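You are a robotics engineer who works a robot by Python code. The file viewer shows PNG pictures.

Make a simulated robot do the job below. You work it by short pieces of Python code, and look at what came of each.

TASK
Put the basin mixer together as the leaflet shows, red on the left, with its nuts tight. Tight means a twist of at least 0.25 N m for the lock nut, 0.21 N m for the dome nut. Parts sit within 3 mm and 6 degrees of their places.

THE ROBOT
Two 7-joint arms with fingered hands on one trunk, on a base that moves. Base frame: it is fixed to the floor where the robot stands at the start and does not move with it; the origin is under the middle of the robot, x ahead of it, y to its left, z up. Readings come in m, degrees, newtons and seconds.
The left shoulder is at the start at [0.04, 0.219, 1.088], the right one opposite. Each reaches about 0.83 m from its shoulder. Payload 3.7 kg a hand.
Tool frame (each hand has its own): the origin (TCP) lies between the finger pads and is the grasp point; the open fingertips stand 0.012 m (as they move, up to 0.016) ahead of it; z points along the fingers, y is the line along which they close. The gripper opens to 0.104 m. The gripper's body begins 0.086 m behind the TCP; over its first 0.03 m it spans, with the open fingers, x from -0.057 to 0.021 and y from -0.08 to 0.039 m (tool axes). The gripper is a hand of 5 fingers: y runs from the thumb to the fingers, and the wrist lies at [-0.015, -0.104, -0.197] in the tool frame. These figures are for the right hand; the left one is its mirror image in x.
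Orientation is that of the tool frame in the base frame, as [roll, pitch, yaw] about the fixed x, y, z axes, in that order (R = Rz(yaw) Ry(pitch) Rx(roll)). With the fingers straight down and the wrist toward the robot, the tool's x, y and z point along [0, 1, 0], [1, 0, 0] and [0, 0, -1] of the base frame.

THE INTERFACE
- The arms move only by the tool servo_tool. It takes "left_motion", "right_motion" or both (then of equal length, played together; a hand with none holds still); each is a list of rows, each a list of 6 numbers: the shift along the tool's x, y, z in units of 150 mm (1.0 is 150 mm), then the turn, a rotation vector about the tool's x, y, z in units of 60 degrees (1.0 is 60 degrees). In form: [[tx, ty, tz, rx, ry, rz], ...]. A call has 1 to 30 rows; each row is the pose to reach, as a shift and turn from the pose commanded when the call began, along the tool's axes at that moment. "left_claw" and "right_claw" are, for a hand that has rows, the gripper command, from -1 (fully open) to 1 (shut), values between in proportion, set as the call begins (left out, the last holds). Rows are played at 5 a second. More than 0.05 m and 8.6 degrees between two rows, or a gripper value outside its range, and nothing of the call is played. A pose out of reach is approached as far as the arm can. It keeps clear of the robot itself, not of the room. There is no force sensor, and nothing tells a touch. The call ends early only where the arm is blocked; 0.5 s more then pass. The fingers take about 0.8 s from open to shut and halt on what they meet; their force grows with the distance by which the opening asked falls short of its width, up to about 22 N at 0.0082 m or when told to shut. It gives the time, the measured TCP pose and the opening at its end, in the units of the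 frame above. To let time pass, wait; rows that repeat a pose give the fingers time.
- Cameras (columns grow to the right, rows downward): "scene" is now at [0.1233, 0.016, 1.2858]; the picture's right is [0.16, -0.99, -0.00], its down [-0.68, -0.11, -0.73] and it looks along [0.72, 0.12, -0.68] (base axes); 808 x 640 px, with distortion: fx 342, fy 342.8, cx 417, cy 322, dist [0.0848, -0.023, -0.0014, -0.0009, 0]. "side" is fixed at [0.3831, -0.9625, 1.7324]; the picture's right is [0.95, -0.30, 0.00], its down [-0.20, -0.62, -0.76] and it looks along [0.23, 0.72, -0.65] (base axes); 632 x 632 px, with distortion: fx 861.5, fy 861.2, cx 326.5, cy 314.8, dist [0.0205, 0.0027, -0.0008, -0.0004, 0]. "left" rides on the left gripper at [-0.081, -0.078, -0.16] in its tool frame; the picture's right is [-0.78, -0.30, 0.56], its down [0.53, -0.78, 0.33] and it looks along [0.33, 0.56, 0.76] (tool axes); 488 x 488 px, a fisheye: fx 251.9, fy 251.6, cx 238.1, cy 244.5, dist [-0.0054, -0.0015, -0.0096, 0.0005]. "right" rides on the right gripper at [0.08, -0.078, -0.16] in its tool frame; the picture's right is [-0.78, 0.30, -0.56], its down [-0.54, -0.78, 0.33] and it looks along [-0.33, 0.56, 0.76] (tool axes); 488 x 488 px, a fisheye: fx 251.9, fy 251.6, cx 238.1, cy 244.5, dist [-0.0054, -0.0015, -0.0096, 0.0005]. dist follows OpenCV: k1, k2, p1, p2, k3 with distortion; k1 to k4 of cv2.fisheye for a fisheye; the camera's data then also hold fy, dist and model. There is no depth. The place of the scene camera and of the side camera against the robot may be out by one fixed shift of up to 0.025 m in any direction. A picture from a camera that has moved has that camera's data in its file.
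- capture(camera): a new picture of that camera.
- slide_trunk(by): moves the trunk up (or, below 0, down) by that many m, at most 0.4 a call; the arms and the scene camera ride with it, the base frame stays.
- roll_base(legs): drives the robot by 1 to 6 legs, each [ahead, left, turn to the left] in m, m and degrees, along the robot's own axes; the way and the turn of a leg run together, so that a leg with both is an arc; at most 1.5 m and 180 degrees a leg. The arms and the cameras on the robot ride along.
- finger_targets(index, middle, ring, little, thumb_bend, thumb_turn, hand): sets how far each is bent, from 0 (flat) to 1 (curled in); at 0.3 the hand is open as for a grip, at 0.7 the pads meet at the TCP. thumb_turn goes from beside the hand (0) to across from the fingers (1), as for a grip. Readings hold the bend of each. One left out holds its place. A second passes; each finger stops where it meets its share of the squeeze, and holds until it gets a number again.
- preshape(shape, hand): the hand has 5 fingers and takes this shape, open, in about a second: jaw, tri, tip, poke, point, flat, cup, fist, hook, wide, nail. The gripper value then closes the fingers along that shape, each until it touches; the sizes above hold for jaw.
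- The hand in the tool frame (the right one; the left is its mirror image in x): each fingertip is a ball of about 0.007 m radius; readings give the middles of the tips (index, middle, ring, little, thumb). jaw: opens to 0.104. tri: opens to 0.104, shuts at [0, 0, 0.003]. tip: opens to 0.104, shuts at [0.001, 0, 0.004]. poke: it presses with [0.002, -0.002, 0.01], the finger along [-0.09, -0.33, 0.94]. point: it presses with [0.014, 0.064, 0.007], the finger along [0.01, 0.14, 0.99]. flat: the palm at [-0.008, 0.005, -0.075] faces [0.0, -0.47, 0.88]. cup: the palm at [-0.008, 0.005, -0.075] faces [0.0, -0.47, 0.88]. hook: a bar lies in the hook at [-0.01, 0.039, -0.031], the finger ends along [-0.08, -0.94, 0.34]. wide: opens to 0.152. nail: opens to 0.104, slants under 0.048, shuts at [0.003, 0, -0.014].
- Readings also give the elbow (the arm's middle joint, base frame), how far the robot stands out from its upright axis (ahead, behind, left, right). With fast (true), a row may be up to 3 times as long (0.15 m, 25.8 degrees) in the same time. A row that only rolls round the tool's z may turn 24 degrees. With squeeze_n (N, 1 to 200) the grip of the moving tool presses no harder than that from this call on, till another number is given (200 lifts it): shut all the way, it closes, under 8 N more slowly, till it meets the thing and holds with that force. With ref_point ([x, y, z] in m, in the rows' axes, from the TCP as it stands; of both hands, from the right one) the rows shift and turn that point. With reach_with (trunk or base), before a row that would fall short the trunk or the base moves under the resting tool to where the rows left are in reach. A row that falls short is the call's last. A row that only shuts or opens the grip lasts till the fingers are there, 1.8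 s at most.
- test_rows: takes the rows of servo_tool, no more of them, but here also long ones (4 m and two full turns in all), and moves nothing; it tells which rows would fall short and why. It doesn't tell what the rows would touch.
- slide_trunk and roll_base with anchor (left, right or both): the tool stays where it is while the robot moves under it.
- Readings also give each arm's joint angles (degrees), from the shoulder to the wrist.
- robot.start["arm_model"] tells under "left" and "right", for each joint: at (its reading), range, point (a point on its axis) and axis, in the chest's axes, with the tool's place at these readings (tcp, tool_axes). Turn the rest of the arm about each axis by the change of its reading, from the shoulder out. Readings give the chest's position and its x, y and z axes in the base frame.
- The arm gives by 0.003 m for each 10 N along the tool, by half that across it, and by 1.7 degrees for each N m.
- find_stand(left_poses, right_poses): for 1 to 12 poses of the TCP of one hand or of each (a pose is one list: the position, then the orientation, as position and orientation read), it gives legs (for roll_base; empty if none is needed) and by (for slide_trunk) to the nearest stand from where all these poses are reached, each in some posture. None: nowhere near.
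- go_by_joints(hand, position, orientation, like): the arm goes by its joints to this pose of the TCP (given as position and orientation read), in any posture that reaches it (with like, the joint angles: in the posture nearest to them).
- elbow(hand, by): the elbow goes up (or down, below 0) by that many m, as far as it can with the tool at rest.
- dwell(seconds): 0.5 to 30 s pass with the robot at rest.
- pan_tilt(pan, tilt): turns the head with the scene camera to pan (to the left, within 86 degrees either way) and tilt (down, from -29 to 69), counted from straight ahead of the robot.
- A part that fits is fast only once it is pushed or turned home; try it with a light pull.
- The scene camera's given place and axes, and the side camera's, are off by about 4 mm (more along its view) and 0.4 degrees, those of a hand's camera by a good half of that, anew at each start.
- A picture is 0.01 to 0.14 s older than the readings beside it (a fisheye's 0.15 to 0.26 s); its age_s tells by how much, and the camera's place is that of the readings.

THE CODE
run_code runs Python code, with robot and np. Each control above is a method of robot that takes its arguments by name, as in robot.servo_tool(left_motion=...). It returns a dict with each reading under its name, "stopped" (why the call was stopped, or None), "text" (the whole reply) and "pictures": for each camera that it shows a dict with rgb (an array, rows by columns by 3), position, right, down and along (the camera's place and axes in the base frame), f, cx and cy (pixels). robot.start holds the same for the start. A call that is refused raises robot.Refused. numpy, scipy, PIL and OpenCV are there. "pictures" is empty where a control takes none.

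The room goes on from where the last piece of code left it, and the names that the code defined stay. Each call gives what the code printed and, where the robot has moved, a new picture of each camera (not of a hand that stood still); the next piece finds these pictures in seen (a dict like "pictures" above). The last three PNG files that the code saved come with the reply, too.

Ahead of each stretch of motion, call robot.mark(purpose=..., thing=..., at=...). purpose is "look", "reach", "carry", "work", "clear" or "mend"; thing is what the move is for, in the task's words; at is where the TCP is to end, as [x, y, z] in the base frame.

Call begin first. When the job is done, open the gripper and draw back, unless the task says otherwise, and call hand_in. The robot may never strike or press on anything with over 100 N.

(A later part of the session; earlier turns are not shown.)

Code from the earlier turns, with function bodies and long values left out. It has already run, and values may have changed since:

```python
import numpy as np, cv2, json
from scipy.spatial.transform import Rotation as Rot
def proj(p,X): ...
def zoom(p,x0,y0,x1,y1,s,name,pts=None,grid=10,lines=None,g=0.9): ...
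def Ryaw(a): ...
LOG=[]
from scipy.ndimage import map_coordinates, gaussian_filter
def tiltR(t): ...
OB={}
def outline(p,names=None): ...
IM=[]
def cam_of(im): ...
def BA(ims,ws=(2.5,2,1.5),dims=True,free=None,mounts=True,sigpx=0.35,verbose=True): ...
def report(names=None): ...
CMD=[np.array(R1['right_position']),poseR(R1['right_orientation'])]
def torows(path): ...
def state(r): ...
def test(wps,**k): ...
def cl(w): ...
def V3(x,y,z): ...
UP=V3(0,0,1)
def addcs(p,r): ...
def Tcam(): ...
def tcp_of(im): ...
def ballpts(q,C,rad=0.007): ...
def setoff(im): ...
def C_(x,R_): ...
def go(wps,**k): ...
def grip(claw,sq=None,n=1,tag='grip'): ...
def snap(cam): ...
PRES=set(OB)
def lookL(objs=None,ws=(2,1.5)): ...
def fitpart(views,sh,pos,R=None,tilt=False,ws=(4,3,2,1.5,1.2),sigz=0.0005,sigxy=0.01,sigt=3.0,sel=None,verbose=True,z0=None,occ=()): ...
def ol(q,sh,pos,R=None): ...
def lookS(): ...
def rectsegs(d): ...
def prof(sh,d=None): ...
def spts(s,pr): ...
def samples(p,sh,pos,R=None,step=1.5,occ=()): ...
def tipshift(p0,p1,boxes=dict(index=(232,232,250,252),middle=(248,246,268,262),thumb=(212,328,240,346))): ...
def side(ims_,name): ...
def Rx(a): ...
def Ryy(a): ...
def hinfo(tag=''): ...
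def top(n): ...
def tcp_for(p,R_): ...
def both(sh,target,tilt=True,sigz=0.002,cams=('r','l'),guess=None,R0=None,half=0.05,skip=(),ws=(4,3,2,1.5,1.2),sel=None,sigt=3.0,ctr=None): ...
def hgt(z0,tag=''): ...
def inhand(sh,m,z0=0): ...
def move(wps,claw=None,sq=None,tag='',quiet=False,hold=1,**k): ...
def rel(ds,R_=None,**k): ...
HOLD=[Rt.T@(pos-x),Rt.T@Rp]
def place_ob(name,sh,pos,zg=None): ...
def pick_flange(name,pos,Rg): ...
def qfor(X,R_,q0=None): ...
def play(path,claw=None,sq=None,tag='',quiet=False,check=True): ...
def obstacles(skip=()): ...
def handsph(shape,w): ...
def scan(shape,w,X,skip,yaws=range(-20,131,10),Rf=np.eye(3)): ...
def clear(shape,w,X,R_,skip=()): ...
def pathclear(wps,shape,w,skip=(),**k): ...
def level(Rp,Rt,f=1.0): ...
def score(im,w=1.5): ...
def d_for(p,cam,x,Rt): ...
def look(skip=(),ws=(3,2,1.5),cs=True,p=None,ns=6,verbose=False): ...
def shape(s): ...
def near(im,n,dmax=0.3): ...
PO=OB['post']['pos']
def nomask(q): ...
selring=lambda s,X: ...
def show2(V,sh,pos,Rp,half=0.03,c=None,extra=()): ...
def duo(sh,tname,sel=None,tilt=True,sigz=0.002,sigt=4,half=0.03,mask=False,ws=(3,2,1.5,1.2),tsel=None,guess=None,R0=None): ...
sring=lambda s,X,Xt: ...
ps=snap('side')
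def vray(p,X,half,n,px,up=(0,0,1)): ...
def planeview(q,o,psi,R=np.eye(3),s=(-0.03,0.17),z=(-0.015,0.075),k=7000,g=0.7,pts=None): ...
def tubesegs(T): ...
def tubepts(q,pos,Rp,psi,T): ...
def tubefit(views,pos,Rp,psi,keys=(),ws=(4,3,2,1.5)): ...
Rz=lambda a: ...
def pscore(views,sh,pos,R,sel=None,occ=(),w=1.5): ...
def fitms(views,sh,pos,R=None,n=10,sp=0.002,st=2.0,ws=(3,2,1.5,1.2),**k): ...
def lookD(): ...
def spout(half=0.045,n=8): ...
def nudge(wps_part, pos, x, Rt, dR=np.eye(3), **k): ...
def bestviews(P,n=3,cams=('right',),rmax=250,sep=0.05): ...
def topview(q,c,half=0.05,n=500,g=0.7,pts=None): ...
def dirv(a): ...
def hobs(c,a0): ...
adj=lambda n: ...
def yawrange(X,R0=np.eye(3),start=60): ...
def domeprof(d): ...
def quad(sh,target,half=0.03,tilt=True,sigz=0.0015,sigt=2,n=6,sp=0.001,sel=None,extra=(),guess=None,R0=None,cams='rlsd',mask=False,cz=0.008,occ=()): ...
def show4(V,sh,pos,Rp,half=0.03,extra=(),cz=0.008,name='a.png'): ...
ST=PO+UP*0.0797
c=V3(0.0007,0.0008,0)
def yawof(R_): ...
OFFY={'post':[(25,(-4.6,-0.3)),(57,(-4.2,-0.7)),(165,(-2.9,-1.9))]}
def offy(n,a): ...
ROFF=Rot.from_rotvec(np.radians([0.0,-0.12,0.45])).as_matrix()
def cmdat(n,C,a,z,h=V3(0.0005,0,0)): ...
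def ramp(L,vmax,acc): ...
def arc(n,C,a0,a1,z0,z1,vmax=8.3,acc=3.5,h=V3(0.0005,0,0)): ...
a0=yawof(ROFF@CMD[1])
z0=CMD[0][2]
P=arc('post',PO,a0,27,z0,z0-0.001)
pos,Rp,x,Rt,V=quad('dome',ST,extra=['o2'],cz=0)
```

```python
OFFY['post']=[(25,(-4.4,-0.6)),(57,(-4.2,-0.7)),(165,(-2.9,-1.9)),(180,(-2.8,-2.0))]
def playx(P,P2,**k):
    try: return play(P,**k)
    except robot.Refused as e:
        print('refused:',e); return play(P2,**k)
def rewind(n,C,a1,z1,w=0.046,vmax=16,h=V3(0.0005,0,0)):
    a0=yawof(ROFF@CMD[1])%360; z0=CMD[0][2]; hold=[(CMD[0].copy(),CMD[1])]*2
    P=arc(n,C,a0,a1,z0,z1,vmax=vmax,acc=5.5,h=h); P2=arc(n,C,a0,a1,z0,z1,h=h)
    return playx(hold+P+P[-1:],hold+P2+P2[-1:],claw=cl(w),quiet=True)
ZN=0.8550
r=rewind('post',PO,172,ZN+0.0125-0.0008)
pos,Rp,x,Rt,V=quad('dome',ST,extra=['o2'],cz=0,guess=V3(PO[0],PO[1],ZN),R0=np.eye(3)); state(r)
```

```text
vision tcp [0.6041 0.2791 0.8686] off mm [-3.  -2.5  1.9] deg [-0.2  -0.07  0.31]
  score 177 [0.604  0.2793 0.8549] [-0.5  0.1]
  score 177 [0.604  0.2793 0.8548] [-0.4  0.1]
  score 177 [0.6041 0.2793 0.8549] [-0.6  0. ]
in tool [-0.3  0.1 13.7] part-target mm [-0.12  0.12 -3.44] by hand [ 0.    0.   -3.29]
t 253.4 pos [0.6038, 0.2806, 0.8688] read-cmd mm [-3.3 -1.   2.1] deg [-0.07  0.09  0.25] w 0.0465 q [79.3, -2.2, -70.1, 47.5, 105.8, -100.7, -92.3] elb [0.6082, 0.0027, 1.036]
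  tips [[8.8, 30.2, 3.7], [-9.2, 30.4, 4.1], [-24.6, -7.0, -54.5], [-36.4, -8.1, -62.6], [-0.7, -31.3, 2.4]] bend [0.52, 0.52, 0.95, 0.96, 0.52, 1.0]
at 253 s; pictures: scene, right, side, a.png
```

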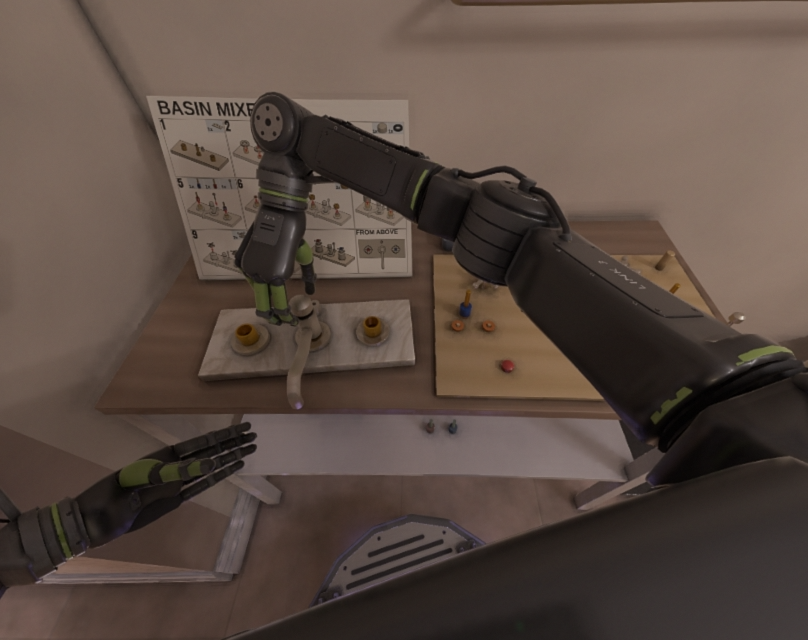

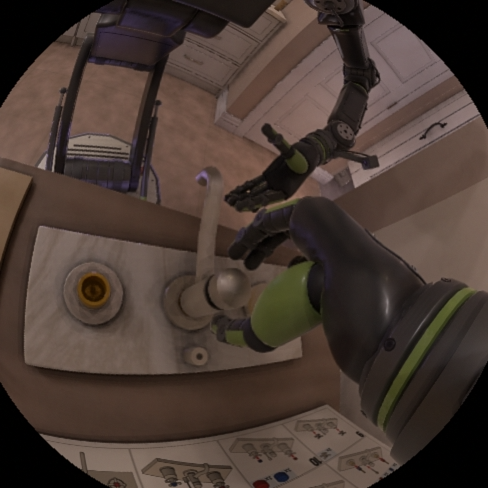

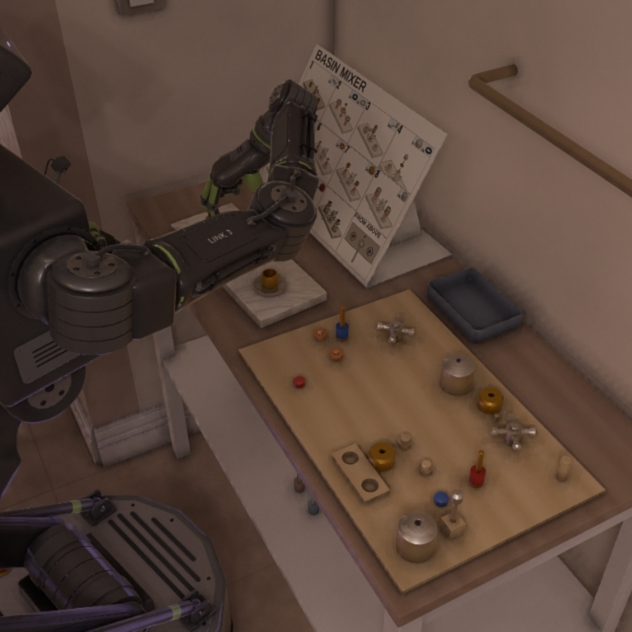

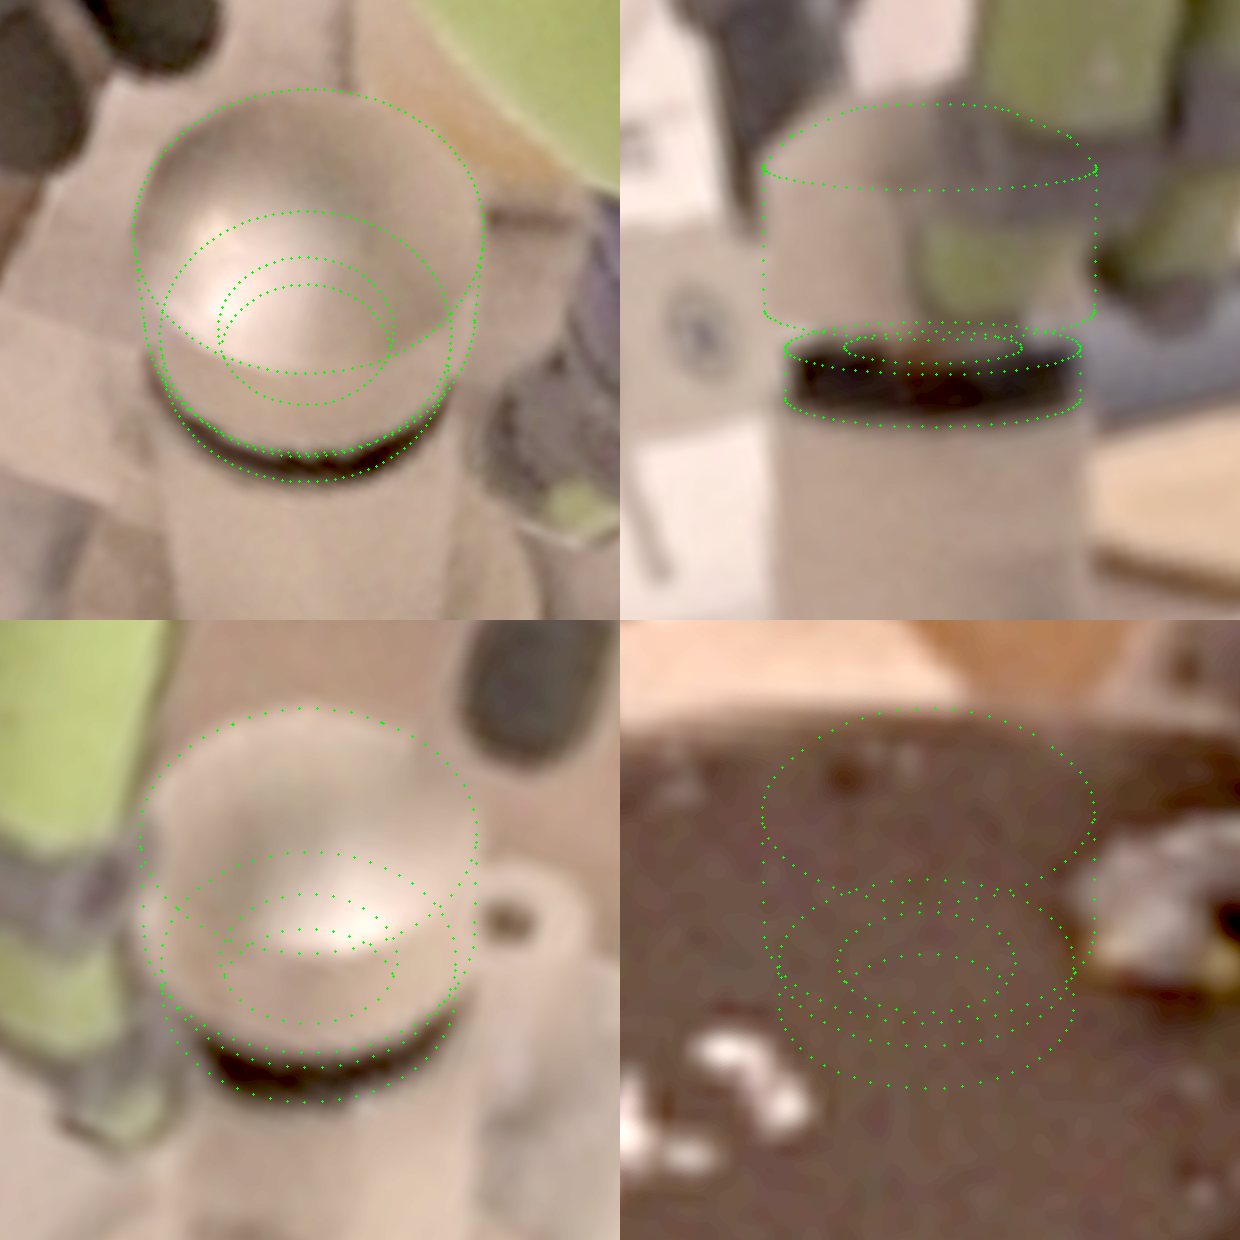

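```python
OFFY['post']=[(25,(-4.4,-0.6)),(57,(-4.2,-0.7)),(165,(-3.0,-2.1)),(180,(-2.9,-2.4))]
def stroke(n,C,a1,zs,dz,sq=16,w=0.010,vmax=11,h=V3(0.0005,0,0),nh=3):
    a0=yawof(ROFF@CMD[1])%360; p0=CMD[0].copy(); p0[2]=zs; hold=[(p0,CMD[1])]*nh
    keep0=CMD[0]; CMD[0]=p0; P=arc(n,C,a0,a1,zs,zs-dz,vmax=vmax,acc=4,h=h); CMD[0]=keep0
    return play(hold+P+P[-1:],claw=cl(w),sq=sq,quiet=True)
def nuth(sh,C,z,show=True,extra=(),cams='rls',half=0.03,cz=0.0):
    m=look(); x,Rt=tcp_of(m); V=dict(r=cam_of(m),l=cam_of(lookL()),s=cam_of(lookS())); c=m['cmd']
    pos,Rp=fitpart([nomask(V[k]) for k in cams],sh,V3(C[0],C[1],z),sigz=0.002,sigxy=0.0005,ws=(2.5,2,1.5,1.2),verbose=False)
    print('nut z %.2f mm'%(pos[2]*1e3),'xy',((pos-C)[:2]*1e3).round(1),'in tool',((Rt.T@(pos-x))*1e3).round(1),'off',((x-c[0])*1e3).round(1),Rot.from_matrix(Rt@c[1].T).as_rotvec(degrees=True).round(2),'w',m['rd']['right_grip_width'],'tips',(np.array(m['rd']['right_fingertips'])[[0,1,4]]*1e3).round(1).tolist())
    if show: show4(V,sh,pos,Rp,half,extra,cz)
    return pos,x,Rt,V,m
zn=0.8549; NL=[]
for k in range(2):
    r=stroke('post',PO,27,zn+0.0123-0.0019,0.0009)
    pos,x,Rt,V,m=nuth('dome',PO,zn-0.0009,extra=['o2']); NL.append((pos,V,m)); zn=pos[2]
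    if k==0: r=rewind('post',PO,172,zn+0.0123-0.0019)
```

```text
nut z 854.20 mm xy [-1.   0.1] in tool [ 0.4  0.1 10.7] off [-5.5 -0.6  0.5] [0.27 0.14 1.9 ] w 0.0212 tips [[8.8, 17.6, 3.9], [-10.6, 16.7, 2.6], [-1.0, -19.4, 2.9]]
nut z 853.73 mm xy [0.  0.4] in tool [ 1.4  0.1 10.7] off [-4.  -1.1  0.7] [-0.05 -0.26  2.09] w 0.0221 tips [[8.9, 18.6, 3.7], [-9.9, 15.8, 4.1], [0.6, -20.1, 3.3]]
at 267 s; pictures: scene, right, side, a.png
```

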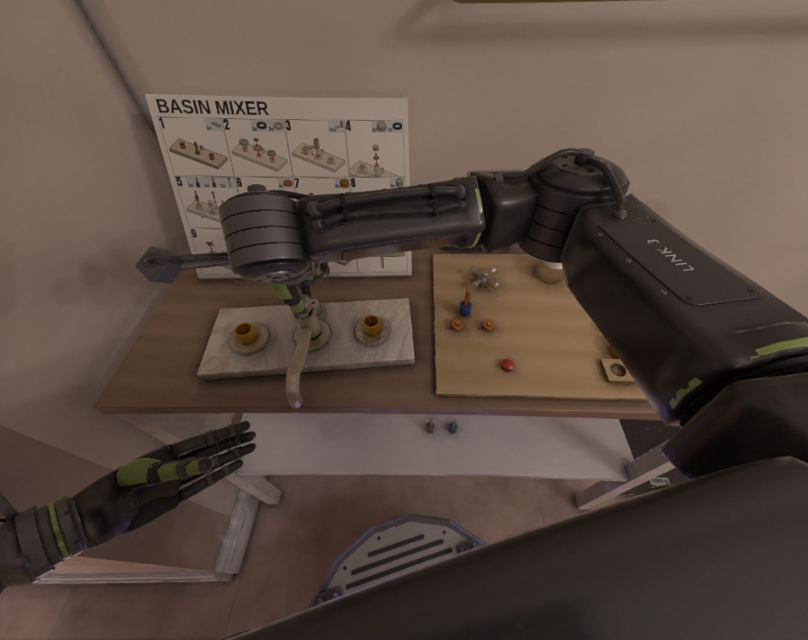

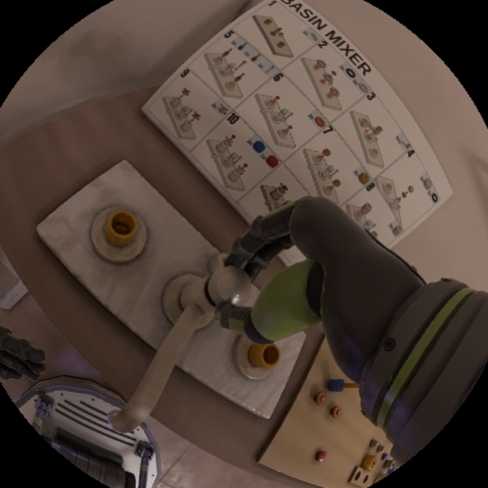

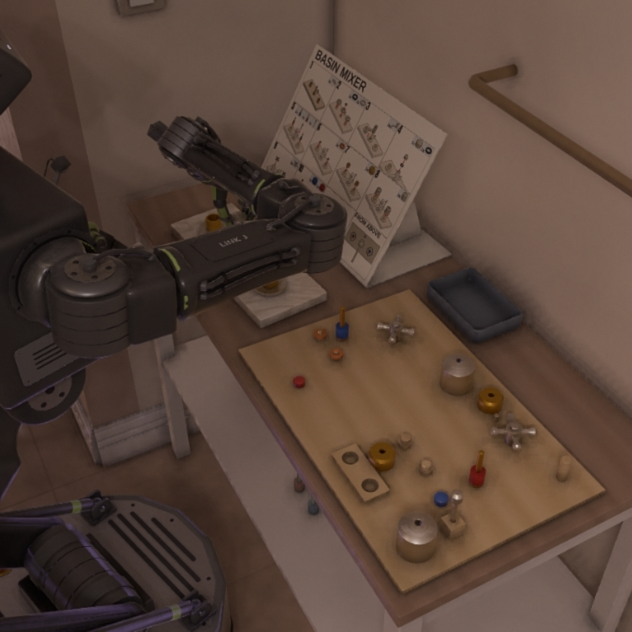

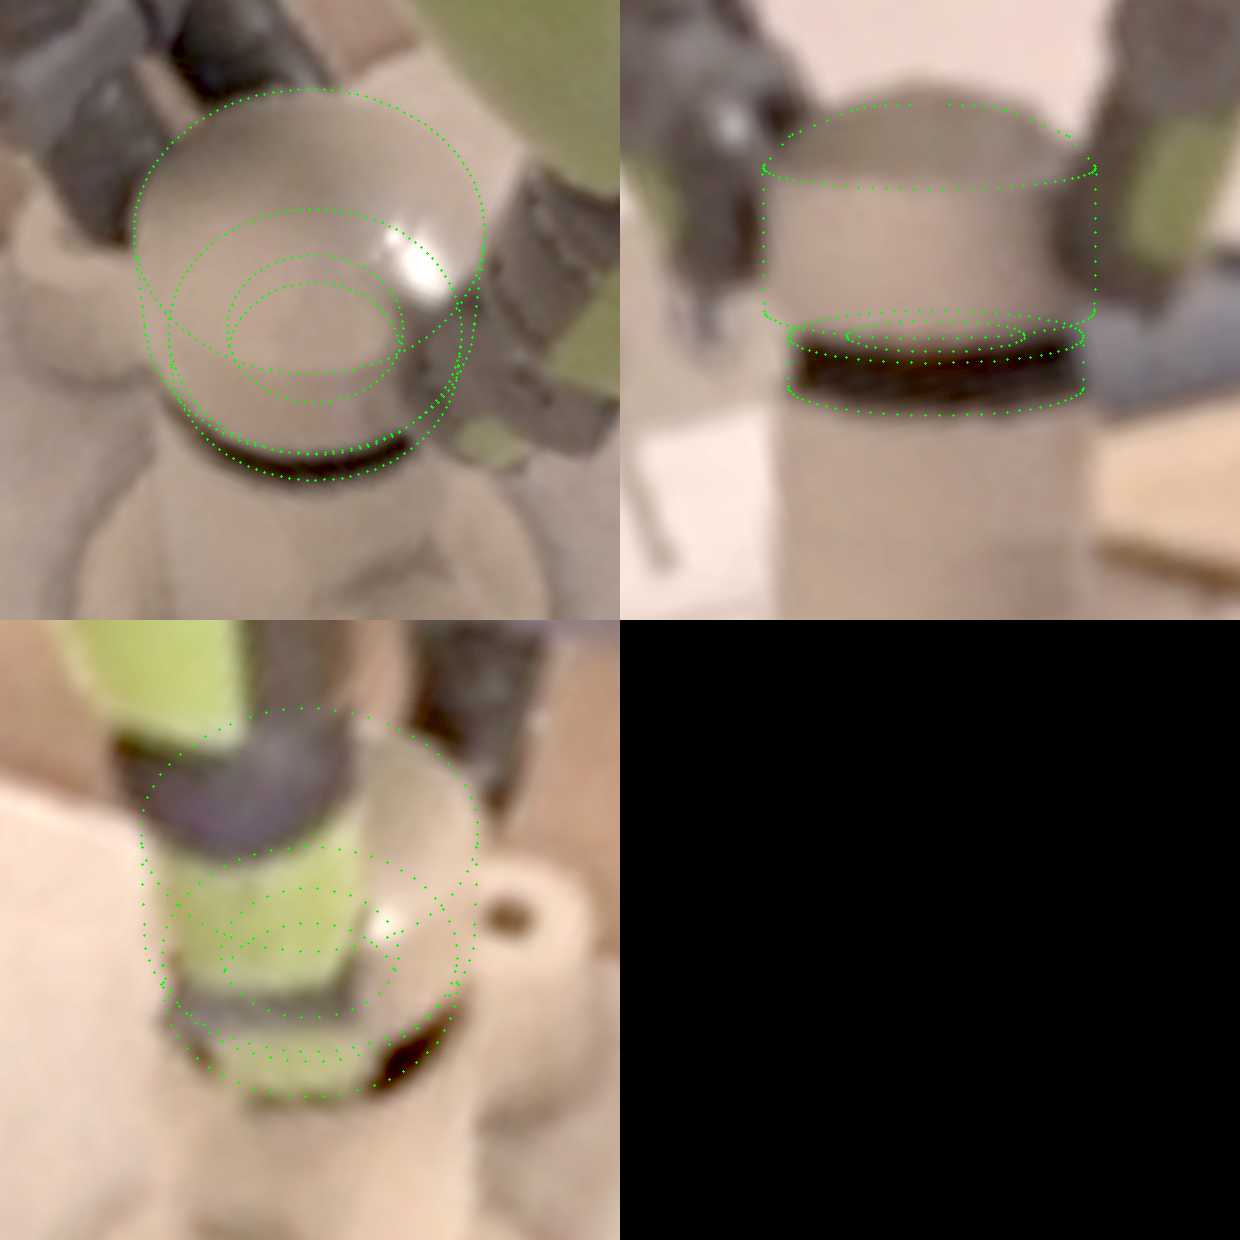

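```python
for k in range(3):
    r=rewind('post',PO,172,zn+0.0125-0.0015); print('q',r['right_joint angles'],r['right_elbow'])
    r=stroke('post',PO,27,zn+0.0125-0.0015,0.0005); print('q',r['right_joint angles'],r['right_elbow'])
    pos,x,Rt,V,m=nuth('dome',PO,zn-0.0006,extra=['o2']); NL.append((pos,V,m)); zn=pos[2]
    psi,_=tubefit([V['r'],V['l'],V['s']],OB['hubP']['pos']+V3(0.0005,0,0),tiltR(np.radians([-0.1,-1.1])),196.3)
    if abs(psi-196.3)>2.5: break
```

```text
q [82.3, -1.5, -76.6, 47.5, 112.4, -98.0, -93.3] [0.6151, 0.0005, 1.048]
q [85.1, 9.8, -89.8, 101.3, 47.8, -90.8, 91.3] [0.6407, -0.0548, 1.0639]
nut z 853.40 mm xy [-0.2  0.2] in tool [ 1.  -0.5 11.3] off [-3.8 -0.6  0.5] [ 0.18 -0.02  2.25] w 0.0203 tips [[8.7, 18.1, 4.1], [-9.4, 16.4, 4.5], [-0.1, -20.7, 2.8]]
tube psi 195.89 {'z0': 24.2, 'z1': 31.5, 'z2': 51.0, 's3': 137.4, 'r': 8.5} n 199 mad 0.55
q [81.4, -1.5, -77.1, 47.0, 112.3, -97.4, -94.2] [0.6124, -0.0004, 1.0505]
q [86.3, 9.7, -92.3, 100.9, 48.9, -88.9, 92.8] [0.6393, -0.0511, 1.075]
nut z 852.74 mm xy [0.2 0.1] in tool [ 1.1 -0.5 11.8] off [-3.5 -0.9  0.7] [0.34 0.22 0.59] w 0.0189 tips [[10.1, 16.9, 4.1], [-8.2, 14.7, 4.0], [-0.1, -20.7, 3.9]]
tube psi 196.08 {'z0': 24.2, 'z1': 31.5, 'z2': 51.0, 's3': 137.4, 'r': 8.5} n 205 mad 0.49
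q [81.2, -1.2, -79.0, 47.2, 113.2, -96.0, -94.6] [0.6095, 0.0003, 1.0553]
q [82.5, 9.7, -89.8, 100.9, 45.2, -90.8, 91.3] [0.6382, -0.0529, 1.0626]
nut z 852.29 mm xy [-1.  -0.4] in tool [-0.   0.3 12.1] off [-5.9 -0.8  1.2] [ 0.35 -0.11  1.61] w 0.0233 tips [[8.8, 18.9, 4.7], [-9.1, 17.5, 3.6], [0.6, -20.5, 3.0]]
tube psi 195.12 {'z0': 24.2, 'z1': 31.5, 'z2': 51.0, 's3': 137.4, 'r': 8.5} n 181 mad 0.57
at 293 s; pictures: scene, side, a.png
```

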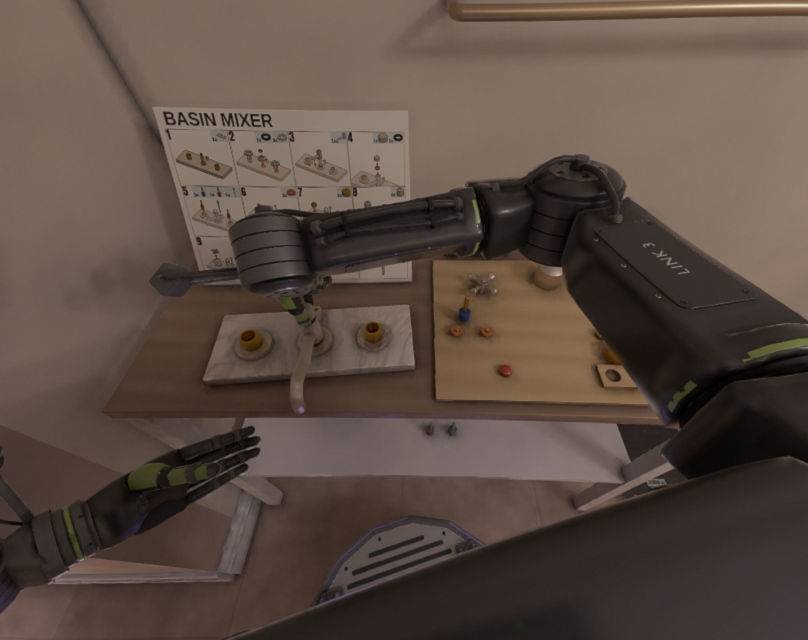

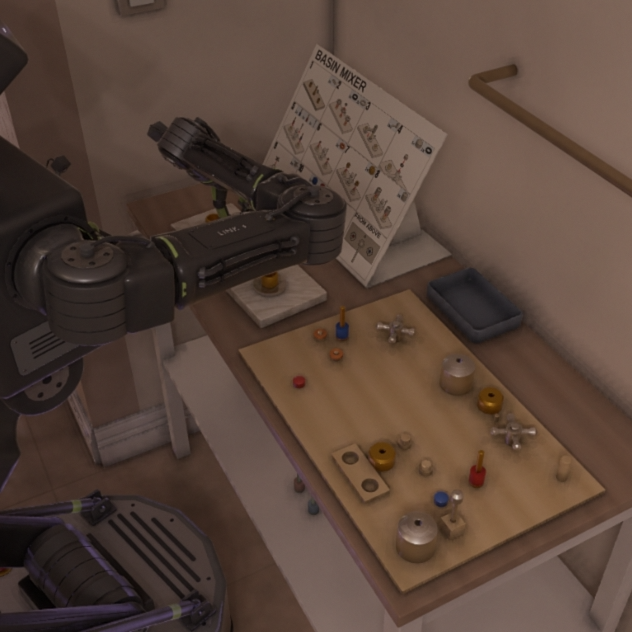

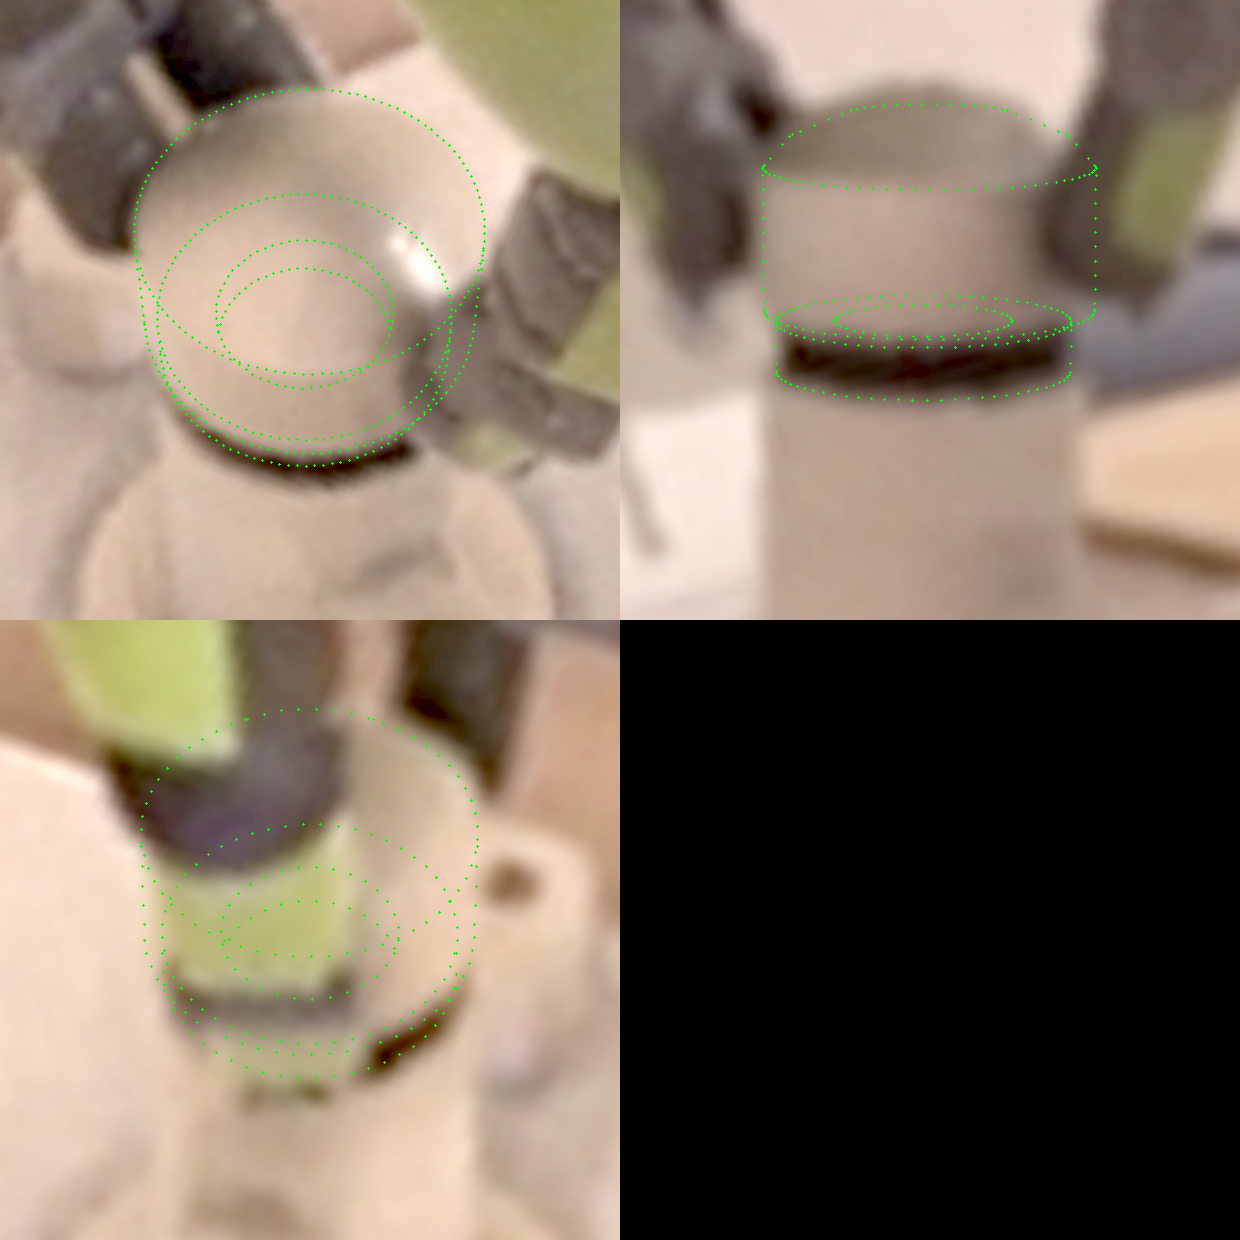

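```python
print([ (r_['time_s'],r_['chest position'][2],r_['left_position']) for r_ in LOG[-8:]])
pos,x,Rt,V,m=nuth('dome',PO,zn,extra=['o2','hubP'])
print(m['d'],m['score'],IM[-1]['d'],IM[-2]['d'])
q=V['r']; zoom(q,20,130,330,450,4,'b.png',lines=outline(q,[n for n in PRES if OB[n]['pos'][1]>0.1]),grid=0,g=0.7)
```

```text
[(261.8, 1.086, [0.3999, 0.3021, 0.8118]), (266.6, 1.0848, [0.3997, 0.3018, 0.812]), (270.6, 1.0848, [0.3998, 0.3021, 0.8118]), (275.4, 1.0905, [0.4, 0.3019, 0.8117]), (279.5, 1.0928, [0.3999, 0.3021, 0.8118]), (284.4, 1.0969, [0.4001, 0.3019, 0.8118]), (288.6, 1.1013, [0.4, 0.3019, 0.8119]), (293.4, 1.1036, [0.3997, 0.3019, 0.8119])]
nut z 853.00 mm xy [1.1 0.3] in tool [ 0.4 -0.8 11. ] off [-2.6  0.1  0.8] [ 0.43 -0.19  1.51] w 0.0233 tips [[8.8, 18.9, 4.7], [-9.1, 17.5, 3.6], [0.6, -20.5, 3.0]]
[-0.0015 -0.0007  0.0014  0.0096 -0.0067 -0.0172] 419.03253295015946 [-0.0004 -0.     -0.0003 -0.0004  0.0011  0.0004] [ 0.0001 -0.0001  0.0002 -0.0012 -0.0003 -0.0012]
at 293 s; pictures: a.png, b.png
```

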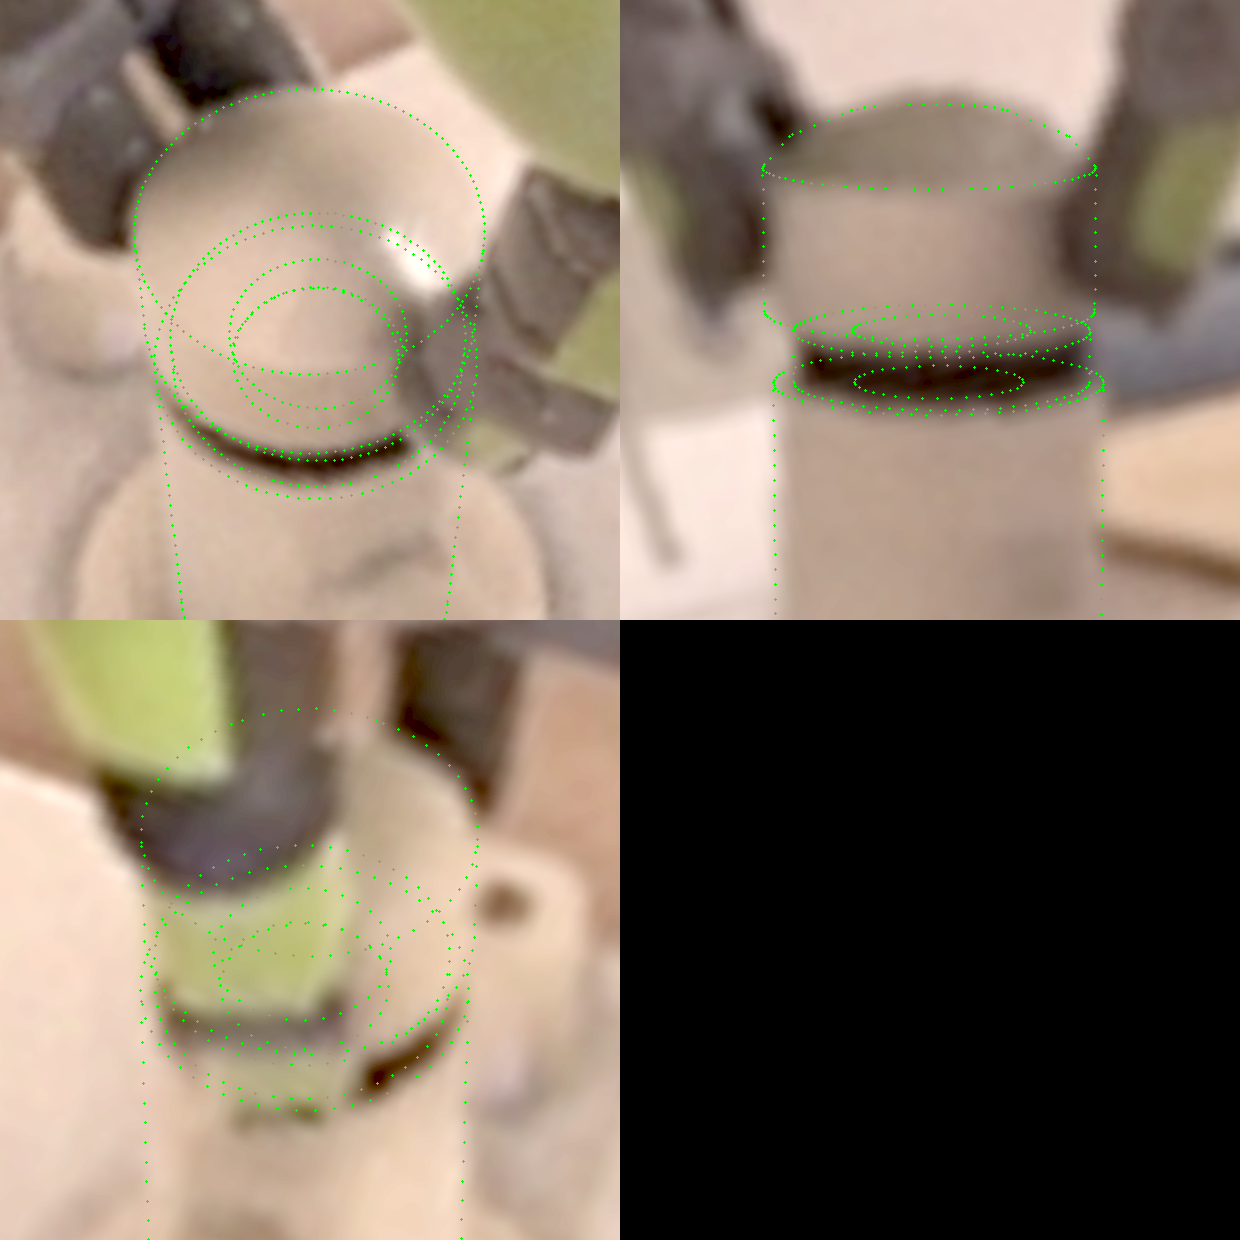

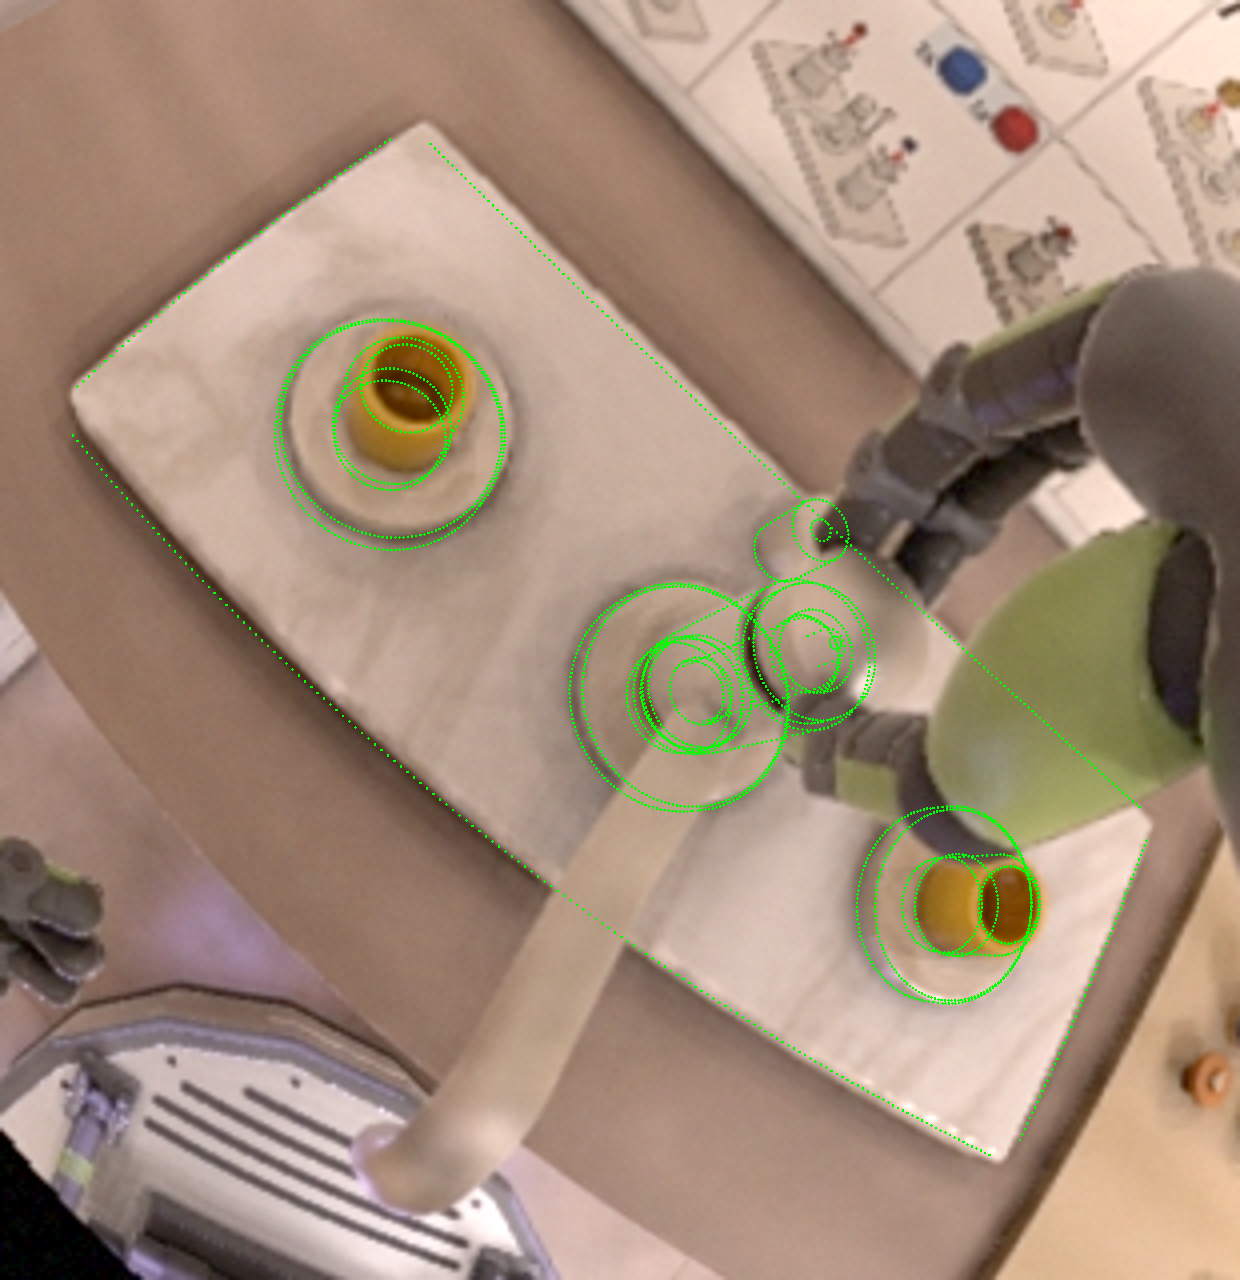

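```python
def relook(im,yaws=(0,1,2,3)):
    im['sig']=(0.003,1.0); c=im['cmd']; best=None
    for a in yaws:
        im['d']=d_for(im['p'],'right',c[0]+offy('post',yawof(c[1]))+UP*0.001,Rz(a)@ROFF@c[1]); BA([im],ws=(3,2,1.5),dims=False,free=[],mounts=False,verbose=False); s=score(im); print(a,round(s))
        if best is None or s>best[0]: best=(s,im['d'].copy())
    im['d']=best[1]
relook(m); x,Rt=tcp_of(m); print((x-CMD[0])*1e3,Rot.from_matrix(Rt@CMD[1].T).as_rotvec(degrees=True))
q=cam_of(m); zoom(q,20,130,330,450,3,'b.png',lines=outline(q,[n for n in PRES if OB[n]['pos'][1]>0.1]),grid=0,g=0.7)
pn=snap('side'); side([zoom(p_,230,260,340,335,6,None,grid=0) for p_ in (ps,pn)],'a.png')
a=cv2.cvtColor(ps['rgb'],cv2.COLOR_RGB2GRAY).astype(np.float32)[285:330,240:335]; b=cv2.cvtColor(pn['rgb'],cv2.COLOR_RGB2GRAY).astype(np.float32)[285:330,240:335]
print(cv2.findTransformECC(a,b,np.eye(2,3,dtype=np.float32),cv2.MOTION_TRANSLATION))
print(m['p'].get('age_s'),[k for k in m['p'] if k not in('rgb',)])
```

```text
0 512
1 842
2 844
3 844
[-4.2655 -0.2989  0.6596] [ 0.3923 -0.0914  2.5418]
Traceback (most recent call last):
  File "code122", line 11, in <module>
    print(cv2.findTransformECC(a,b,np.eye(2,3,dtype=np.float32),cv2.MOTION_TRANSLATION))
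          ~~~~~~~~~~~~~~~~~~~~^^^^^^^^^^^^^^^^^^^^^^^^^^^^^^^^^^^^^^^^^^^^^^^^^^^^^^^^^
cv2.error: OpenCV(4.12.0) /io/opencv/modules/video/src/ecc.cpp:574: error: (-7:Iterations do not converge) NaN encountered. in function 'findTransformECC'
at 293 s; pictures: b.png, a.png
```

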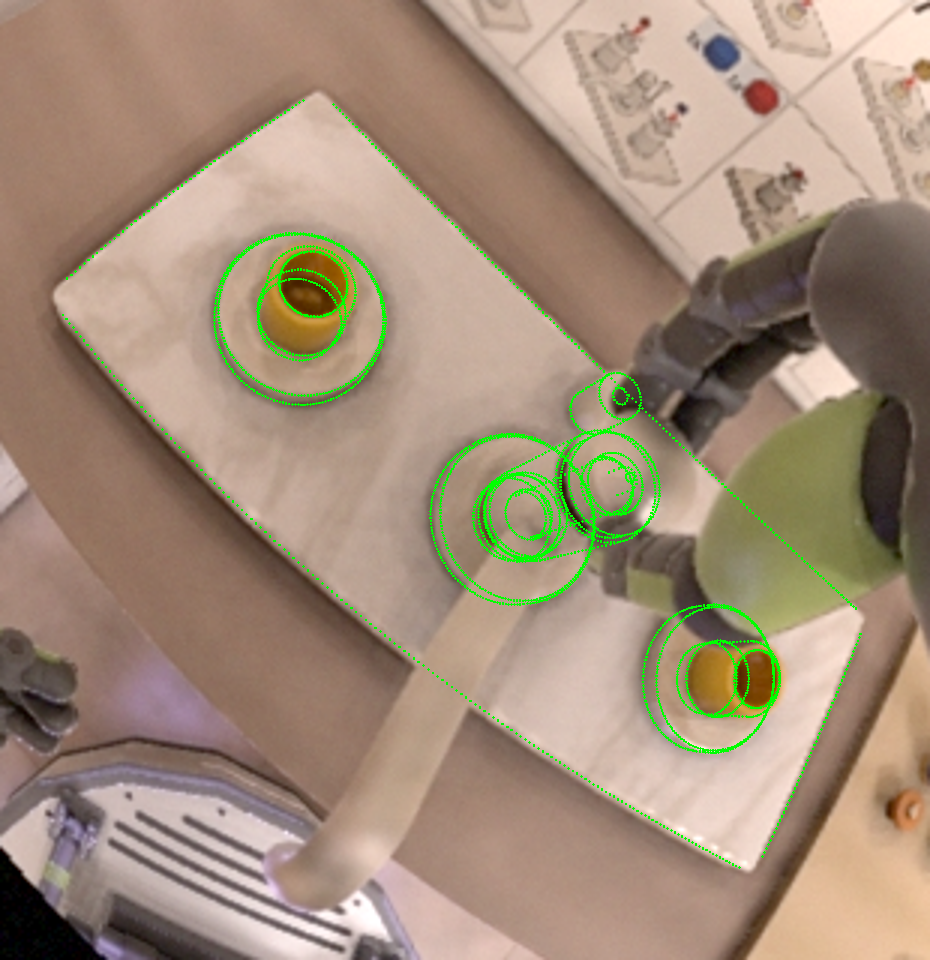

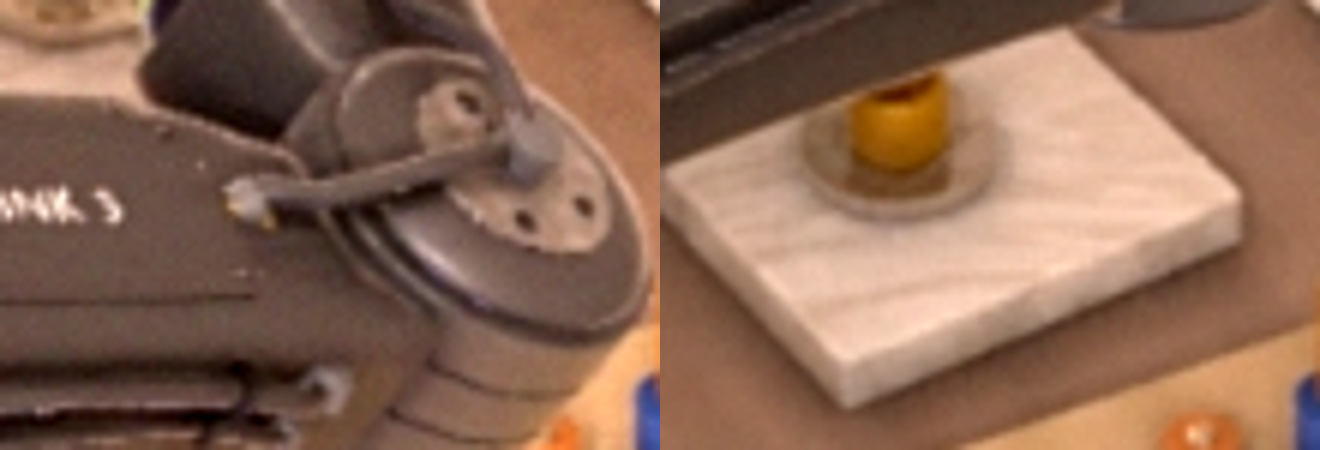

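```python
s0=robot.start['pictures']['side']['rgb']
G_=lambda p:cv2.cvtColor(p,cv2.COLOR_RGB2GRAY).astype(np.float32)[288:330,240:335]
print(cv2.findTransformECC(G_(s0),G_(pn['rgb']),np.eye(2,3,dtype=np.float32),cv2.MOTION_TRANSLATION))
def domez(ql,z):
    zs=[]
    for s in (-0.005,-0.003,-0.001,0.001,0.003,0.005):
        d=PO-ql['position']; d[2]=0; d/=np.linalg.norm(d); rt=np.cross(d,UP); Z=np.arange(0.868,0.882,0.00005)
        uv=proj(ql,V3(PO[0],PO[1],0)+rt*s+Z[:,None]*UP); g=sum(map_coordinates(ql['rgb'][...,c].astype(float),[uv[:,1],uv[:,0]],order=3) for c in range(3))
        lo,hi=g[:30].mean(),g[-40:].mean(); zs.append(Z[0]+0.00005*np.sum(1-np.clip((g-lo)/(hi-lo),0,1)))
    return np.mean(zs)*1e3
print([round(domez(v['l'],0),2) for p_,v,m_ in NL],round(domez(V['l'],0),2))
```

```text
(0.8723056240588508, array([[  1.    ,   0.    , -41.2259],
       [  0.    ,   1.    ,  18.7363]], dtype=float32))
[np.float64(876.28), np.float64(875.61), np.float64(875.22), np.float64(874.69), np.float64(874.29)] 874.34
at 293 s; pictures: none, as the robot has not moved
```

```python
def stroke(n,C,a1,zs,dz,sq=16,w=0.010,vmax=11,h=V3(0.0005,0,0),nh=3,end=2):
    a0=yawof(ROFF@CMD[1])%360; p0=CMD[0].copy(); p0[2]=zs; hold=[(p0,CMD[1])]*nh
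    keep0=CMD[0]; CMD[0]=p0; P=arc(n,C,a0,a1,zs,zs-dz,vmax=vmax,acc=4,h=h); CMD[0]=keep0
    return play(hold+P+P[-1:]*end,claw=cl(w),sq=sq,quiet=True)
zn=0.8525
def domecheck():
    pos,x,Rt,V,m=nuth('dome',PO,zn,extra=['o2']); NL.append((pos,V,m))
    psi,_=tubefit([V['r'],V['l'],V['s']],OB['hubP']['pos']+V3(0.0005,0,0),tiltR(np.radians([-0.1,-1.1])),196.0,ws=(8,5,3,2,1.5)); z=domez(V['l'],0); print('top %.2f'%z); return psi,z
for k in range(2):
    r=rewind('post',PO,172,zn+0.0125-0.0012)
    r=stroke('post',PO,30,zn+0.0125-0.0012,0.0004,sq=200,w=0.008)
    zprev=domez(NL[-1][1]['l'],0); psi,z=domecheck(); zn-=(zprev-z)*1e-3
    if abs(psi-196.3)>2.5 or zprev-z<0.25: break
side([zoom(m_['p'],190,230,290,340,5,None,grid=0,g=0.6) for p_,v,m_ in NL[-3:]],'b.png')
```

```text
nut z 852.00 mm xy [-0.1 -0.1] in tool [ 0.8  0.2 11.7] off [-4.5 -1.2  0.3] [0.28 0.06 0.76] w 0.0205 tips [[10.4, 17.6, 3.9], [-9.4, 16.6, 3.8], [0.7, -19.9, 3.4]]
tube psi 196.21 {'z0': 24.2, 'z1': 31.5, 'z2': 51.0, 's3': 137.4, 'r': 8.5} n 191 mad 0.42
top 873.90
nut z 851.29 mm xy [0.  0.1] in tool [ 1.  -0.  11.8] off [-4.  -1.   0.1] [0.45 0.14 0.75] w 0.0203 tips [[8.9, 18.8, 3.6], [-9.3, 16.2, 2.6], [0.4, -20.4, 2.6]]
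tube psi 196.08 {'z0': 24.2, 'z1': 31.5, 'z2': 51.0, 's3': 137.4, 'r': 8.5} n 203 mad 0.51
top 873.30
at 312 s; pictures: scene, right, side, a.png, b.png
```

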